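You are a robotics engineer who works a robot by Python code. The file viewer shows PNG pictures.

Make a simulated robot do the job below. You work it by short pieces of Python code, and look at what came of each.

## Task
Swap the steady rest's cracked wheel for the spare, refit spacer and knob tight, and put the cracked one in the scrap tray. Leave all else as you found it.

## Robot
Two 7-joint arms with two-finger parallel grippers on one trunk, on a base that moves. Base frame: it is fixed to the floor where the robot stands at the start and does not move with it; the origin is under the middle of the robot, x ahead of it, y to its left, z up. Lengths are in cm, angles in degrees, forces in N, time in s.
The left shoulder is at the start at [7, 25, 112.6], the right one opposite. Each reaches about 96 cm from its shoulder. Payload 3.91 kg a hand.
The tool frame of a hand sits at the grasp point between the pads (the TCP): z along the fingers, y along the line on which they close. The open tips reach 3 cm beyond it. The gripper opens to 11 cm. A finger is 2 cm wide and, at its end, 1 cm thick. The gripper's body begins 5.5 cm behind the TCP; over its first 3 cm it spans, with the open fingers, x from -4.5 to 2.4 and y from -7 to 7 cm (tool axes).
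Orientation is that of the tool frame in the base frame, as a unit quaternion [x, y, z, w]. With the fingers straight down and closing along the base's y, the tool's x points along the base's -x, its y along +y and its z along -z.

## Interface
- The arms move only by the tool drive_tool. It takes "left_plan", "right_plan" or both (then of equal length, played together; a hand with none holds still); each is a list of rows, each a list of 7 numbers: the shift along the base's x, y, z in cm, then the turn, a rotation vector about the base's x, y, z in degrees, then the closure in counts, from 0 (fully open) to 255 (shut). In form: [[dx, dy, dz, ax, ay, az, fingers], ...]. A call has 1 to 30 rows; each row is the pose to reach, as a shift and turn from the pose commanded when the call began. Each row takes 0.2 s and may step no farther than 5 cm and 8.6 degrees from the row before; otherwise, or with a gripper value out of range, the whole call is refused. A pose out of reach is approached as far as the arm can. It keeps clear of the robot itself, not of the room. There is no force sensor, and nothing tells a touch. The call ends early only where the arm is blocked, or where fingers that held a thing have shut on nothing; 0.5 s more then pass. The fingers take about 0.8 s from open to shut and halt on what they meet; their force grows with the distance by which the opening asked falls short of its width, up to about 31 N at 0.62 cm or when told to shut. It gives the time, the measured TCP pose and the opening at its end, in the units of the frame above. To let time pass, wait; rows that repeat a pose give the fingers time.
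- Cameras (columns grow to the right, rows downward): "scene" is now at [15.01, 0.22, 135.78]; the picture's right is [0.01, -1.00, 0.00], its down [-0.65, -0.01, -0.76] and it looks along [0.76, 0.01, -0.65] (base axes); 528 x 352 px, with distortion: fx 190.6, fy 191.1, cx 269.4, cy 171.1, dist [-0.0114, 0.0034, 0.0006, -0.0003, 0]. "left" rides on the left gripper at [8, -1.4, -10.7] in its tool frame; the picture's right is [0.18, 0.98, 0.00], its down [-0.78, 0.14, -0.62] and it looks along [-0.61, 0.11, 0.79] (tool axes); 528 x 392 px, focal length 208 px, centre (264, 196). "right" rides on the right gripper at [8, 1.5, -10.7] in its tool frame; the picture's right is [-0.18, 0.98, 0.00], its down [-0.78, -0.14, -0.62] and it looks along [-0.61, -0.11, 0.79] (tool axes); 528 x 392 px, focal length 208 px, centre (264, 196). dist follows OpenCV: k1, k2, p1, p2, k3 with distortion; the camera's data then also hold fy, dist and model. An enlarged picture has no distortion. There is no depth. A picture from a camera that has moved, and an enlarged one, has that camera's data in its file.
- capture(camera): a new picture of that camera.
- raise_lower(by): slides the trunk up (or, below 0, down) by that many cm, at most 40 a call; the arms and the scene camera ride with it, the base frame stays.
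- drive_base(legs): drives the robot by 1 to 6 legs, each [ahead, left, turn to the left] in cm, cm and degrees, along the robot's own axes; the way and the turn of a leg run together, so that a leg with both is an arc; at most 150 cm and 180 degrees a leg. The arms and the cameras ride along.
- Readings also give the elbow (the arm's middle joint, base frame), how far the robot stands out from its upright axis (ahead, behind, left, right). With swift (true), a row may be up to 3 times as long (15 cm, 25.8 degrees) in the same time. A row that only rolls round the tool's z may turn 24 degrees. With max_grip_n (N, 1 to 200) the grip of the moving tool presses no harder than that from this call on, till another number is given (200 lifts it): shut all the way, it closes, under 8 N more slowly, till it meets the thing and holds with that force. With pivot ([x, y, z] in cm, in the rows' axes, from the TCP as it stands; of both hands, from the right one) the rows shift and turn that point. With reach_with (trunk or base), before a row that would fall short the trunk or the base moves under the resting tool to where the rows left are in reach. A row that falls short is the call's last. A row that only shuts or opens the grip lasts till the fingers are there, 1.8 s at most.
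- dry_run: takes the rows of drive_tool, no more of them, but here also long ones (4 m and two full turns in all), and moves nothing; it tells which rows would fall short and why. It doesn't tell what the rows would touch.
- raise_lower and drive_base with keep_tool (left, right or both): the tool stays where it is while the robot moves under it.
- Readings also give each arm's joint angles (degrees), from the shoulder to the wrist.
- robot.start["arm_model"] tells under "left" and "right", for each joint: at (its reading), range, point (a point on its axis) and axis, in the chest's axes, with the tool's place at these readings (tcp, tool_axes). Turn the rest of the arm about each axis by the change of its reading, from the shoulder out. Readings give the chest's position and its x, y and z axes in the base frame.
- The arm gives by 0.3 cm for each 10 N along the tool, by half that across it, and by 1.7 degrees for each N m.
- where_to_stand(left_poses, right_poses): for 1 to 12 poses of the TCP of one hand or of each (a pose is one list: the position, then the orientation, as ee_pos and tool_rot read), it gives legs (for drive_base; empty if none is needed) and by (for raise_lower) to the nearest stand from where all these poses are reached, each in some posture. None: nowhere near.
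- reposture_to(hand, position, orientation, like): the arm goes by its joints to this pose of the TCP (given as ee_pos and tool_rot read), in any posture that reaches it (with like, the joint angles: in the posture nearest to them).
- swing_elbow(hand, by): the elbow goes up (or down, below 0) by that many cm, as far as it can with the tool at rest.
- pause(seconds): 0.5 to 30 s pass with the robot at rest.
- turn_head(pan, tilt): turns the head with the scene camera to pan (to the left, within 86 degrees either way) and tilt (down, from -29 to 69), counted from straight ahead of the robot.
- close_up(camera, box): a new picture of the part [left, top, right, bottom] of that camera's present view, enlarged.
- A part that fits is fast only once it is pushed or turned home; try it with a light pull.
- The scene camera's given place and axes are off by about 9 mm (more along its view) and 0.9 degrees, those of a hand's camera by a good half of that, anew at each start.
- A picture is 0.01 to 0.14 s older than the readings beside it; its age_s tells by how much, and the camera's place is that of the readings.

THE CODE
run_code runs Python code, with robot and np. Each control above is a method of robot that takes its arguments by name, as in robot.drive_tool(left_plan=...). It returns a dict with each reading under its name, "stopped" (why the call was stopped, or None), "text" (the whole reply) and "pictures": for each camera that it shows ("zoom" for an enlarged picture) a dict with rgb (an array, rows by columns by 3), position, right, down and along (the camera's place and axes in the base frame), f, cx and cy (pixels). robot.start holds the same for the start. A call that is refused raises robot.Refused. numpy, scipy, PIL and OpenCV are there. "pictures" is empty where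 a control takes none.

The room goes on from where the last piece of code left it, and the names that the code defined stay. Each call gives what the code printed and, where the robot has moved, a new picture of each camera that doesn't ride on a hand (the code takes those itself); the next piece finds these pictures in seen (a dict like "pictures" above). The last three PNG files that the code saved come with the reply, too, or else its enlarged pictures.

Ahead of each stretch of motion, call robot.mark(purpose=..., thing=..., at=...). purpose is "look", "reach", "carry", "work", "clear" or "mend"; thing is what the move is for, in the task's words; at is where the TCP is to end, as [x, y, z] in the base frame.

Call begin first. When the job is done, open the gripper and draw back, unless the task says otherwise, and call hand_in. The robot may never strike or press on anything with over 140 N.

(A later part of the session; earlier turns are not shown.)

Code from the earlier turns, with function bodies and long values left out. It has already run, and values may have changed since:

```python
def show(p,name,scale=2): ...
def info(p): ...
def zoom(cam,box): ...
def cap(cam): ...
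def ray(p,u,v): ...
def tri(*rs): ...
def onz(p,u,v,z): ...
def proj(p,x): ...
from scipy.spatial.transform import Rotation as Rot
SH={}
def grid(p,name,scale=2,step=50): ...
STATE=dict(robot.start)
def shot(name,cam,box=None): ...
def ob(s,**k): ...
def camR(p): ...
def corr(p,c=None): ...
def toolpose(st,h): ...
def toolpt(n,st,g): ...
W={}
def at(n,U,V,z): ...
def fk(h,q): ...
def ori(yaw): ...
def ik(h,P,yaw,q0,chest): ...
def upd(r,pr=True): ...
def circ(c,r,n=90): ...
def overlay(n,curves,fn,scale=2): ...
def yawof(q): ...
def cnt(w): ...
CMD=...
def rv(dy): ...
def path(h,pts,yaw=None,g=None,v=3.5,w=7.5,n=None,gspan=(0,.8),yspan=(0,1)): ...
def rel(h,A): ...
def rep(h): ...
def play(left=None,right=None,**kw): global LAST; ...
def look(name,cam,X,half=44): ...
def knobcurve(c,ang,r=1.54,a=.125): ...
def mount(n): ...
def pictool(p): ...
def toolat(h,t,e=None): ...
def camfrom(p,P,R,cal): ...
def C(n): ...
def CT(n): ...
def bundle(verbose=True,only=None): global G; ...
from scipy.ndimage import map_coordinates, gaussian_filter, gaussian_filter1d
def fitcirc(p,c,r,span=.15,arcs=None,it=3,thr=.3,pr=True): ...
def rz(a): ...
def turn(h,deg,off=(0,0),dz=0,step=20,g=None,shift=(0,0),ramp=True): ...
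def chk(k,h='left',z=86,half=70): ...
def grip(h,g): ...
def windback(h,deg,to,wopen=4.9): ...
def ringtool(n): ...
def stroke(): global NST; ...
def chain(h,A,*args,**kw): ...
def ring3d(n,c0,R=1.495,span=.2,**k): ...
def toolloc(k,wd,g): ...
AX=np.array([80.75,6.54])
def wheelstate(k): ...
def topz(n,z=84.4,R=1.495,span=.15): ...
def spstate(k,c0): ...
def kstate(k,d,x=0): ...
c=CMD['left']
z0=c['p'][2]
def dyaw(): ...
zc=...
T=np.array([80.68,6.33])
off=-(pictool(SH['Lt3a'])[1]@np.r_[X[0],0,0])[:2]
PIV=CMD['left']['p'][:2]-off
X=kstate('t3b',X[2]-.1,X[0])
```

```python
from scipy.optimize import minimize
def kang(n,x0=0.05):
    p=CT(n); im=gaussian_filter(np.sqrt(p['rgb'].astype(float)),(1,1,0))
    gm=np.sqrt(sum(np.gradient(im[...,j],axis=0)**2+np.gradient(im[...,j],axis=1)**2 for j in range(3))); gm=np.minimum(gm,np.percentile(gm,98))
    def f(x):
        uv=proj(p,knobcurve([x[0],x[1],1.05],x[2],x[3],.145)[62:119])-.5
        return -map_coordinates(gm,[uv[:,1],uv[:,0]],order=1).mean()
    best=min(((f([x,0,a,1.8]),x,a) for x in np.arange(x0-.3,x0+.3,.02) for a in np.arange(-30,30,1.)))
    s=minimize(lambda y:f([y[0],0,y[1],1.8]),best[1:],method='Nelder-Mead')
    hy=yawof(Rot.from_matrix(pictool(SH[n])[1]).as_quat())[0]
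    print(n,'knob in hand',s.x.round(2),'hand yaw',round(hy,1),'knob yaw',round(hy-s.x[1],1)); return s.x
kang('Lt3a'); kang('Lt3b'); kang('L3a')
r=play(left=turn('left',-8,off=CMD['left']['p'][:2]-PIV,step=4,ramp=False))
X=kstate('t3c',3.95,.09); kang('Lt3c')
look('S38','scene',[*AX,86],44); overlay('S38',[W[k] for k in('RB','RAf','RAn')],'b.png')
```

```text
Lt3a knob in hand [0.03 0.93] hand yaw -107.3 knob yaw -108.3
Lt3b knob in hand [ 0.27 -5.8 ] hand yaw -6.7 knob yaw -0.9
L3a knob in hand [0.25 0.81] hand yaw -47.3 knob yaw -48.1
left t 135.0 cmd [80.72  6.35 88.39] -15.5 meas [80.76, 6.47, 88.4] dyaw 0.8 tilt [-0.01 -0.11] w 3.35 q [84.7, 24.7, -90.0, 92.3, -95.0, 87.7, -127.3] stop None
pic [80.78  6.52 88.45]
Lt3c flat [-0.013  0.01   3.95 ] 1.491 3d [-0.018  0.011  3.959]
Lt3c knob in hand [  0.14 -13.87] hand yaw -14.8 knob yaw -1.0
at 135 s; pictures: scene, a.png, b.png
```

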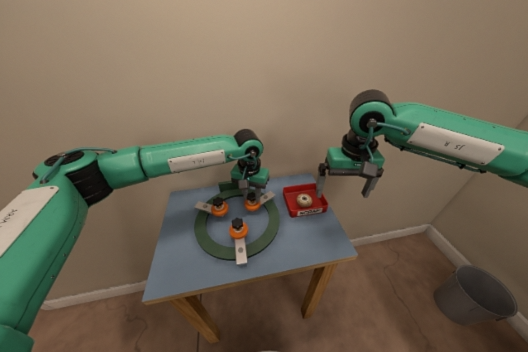

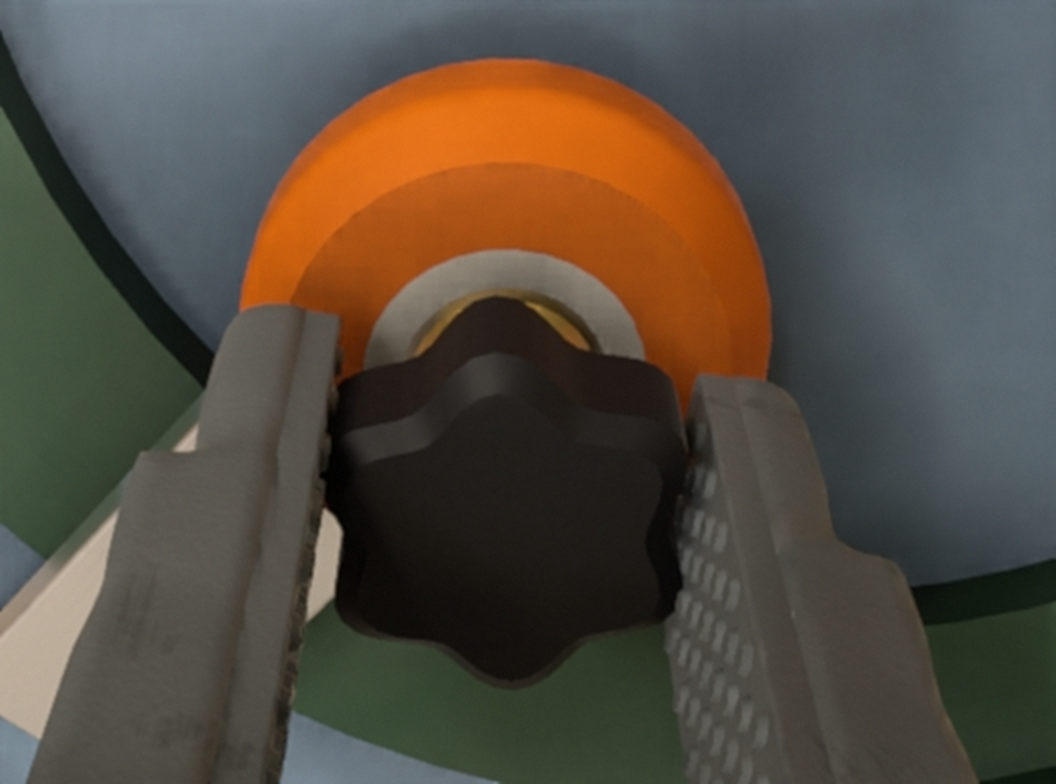

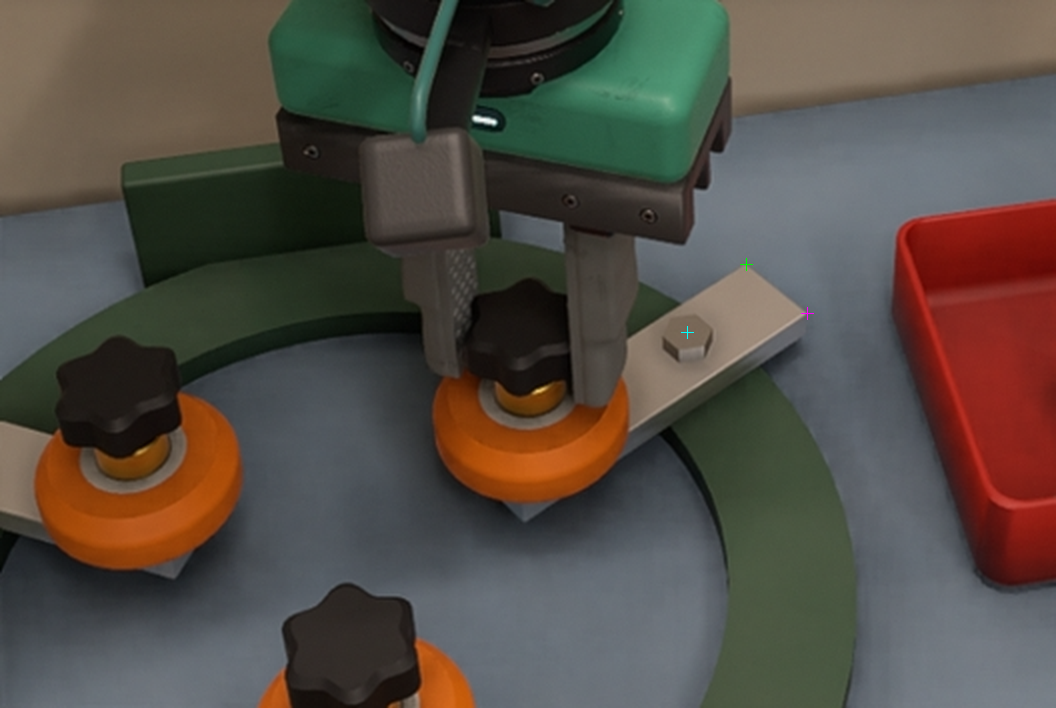

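```python
robot.mark(purpose='clear',thing='knob',at=[72,27,103])
c=CMD['left']; A=grip('left',cnt(6.0))
A=chain('left',A,[[*c['p'][:2],99],[72,27,103]],yaw=0,g=0,gspan=(.25,.8),yspan=(.25,1))
r=play(left=A); print(r['text'])
shot('Sf1','scene',[235,185,281,216])
overlay('Sf1',[knobcurve([80.72,6.54,87.55],0)]+[W[k] for k in('RB','RAf','RAn')],'a.png')
overlay('S1a',[knobcurve([80.72,6.54,87.55],12.5)]+[W[k] for k in('RB','RAf','RAn')],'b.png')
shot('Sf2','scene',[135,165,365,310]); show(SH['Sf2'],'c.png')
```

```text
left t 138.8 cmd [ 72.  27. 103.] 0.0 meas [72.21, 27.13, 102.95] dyaw -0.34 tilt [ 0.34 -0.12] w 11.0 q [96.5, 55.8, -82.9, 113.6, -81.4, 100.0, -121.7] stop None
t: 138.8
left_ee_pos: [72.21, 27.13, 102.95]
left_tool_rot: [0.003, 1.0, -0.001, -0.003]
left_width: 11.0
left_joint angles: [96.5, 55.8, -82.9, 113.6, -81.4, 100.0, -121.7]
left_elbow: [51.15, 56.91, 115.59]
right_ee_pos: [70.16, -17.96, 102.23]
right_tool_rot: [-0.001, 1.0, 0.0, -0.001]
right_width: 10.93
right_joint angles: [94.3, 46.0, -81.0, 117.2, -81.9, 99.3, -107.7]
right_elbow: [56.83, -52.28, 115.23]
left joints allow a turn about the tool's z of: [50.0, -290.0]
trunk travel left (down, up): [-56.1, 37.9]
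robot x, y, heading: [20.25, 0.3, 0.3]
stands out: [57.3, 29.0, 64.5, 59.7]
chest position: [20.86, 0.14, 112.54]
chest axes: [[1.0, 0.0038, -0.0037], [-0.0038, 1.0, -0.0003], [0.0037, 0.0003, 1.0]]
head pan, tilt: [0.9, 40.2]
at 139 s; pictures: scene, a.png, b.png, c.png
```

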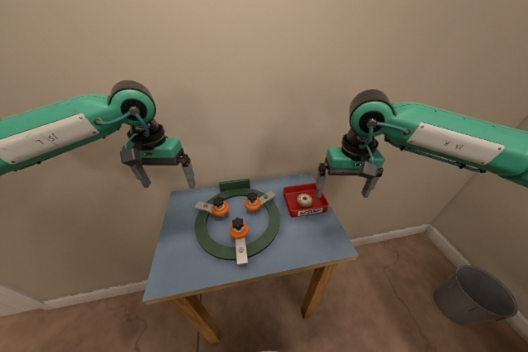

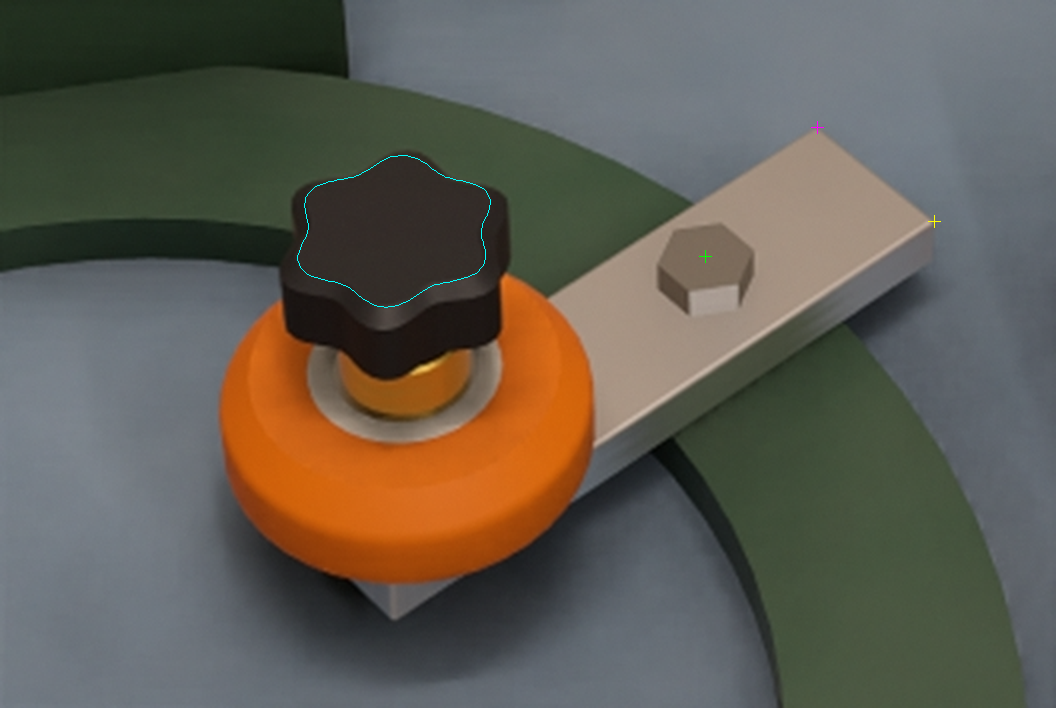

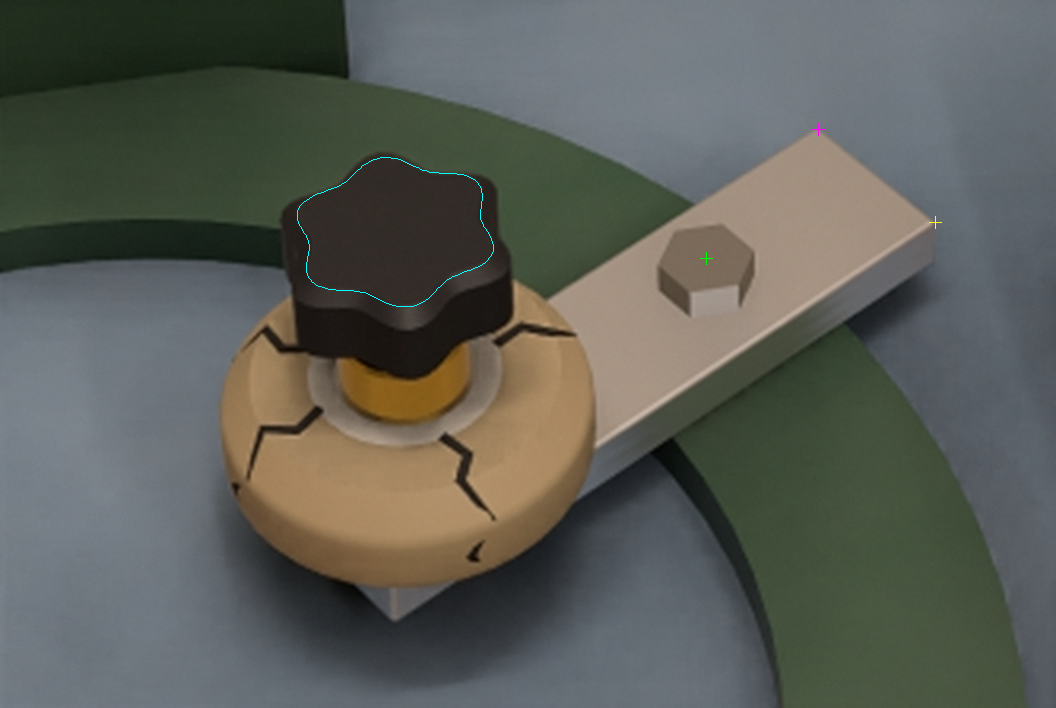

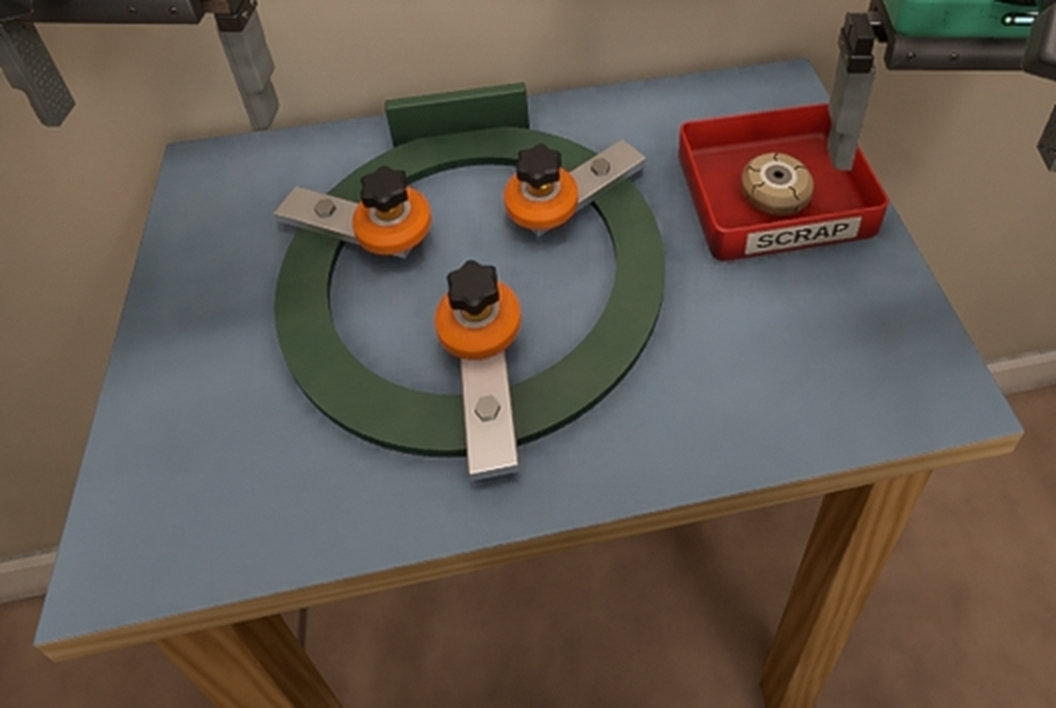

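Request:
hand_in()

```text
Handed in.
```

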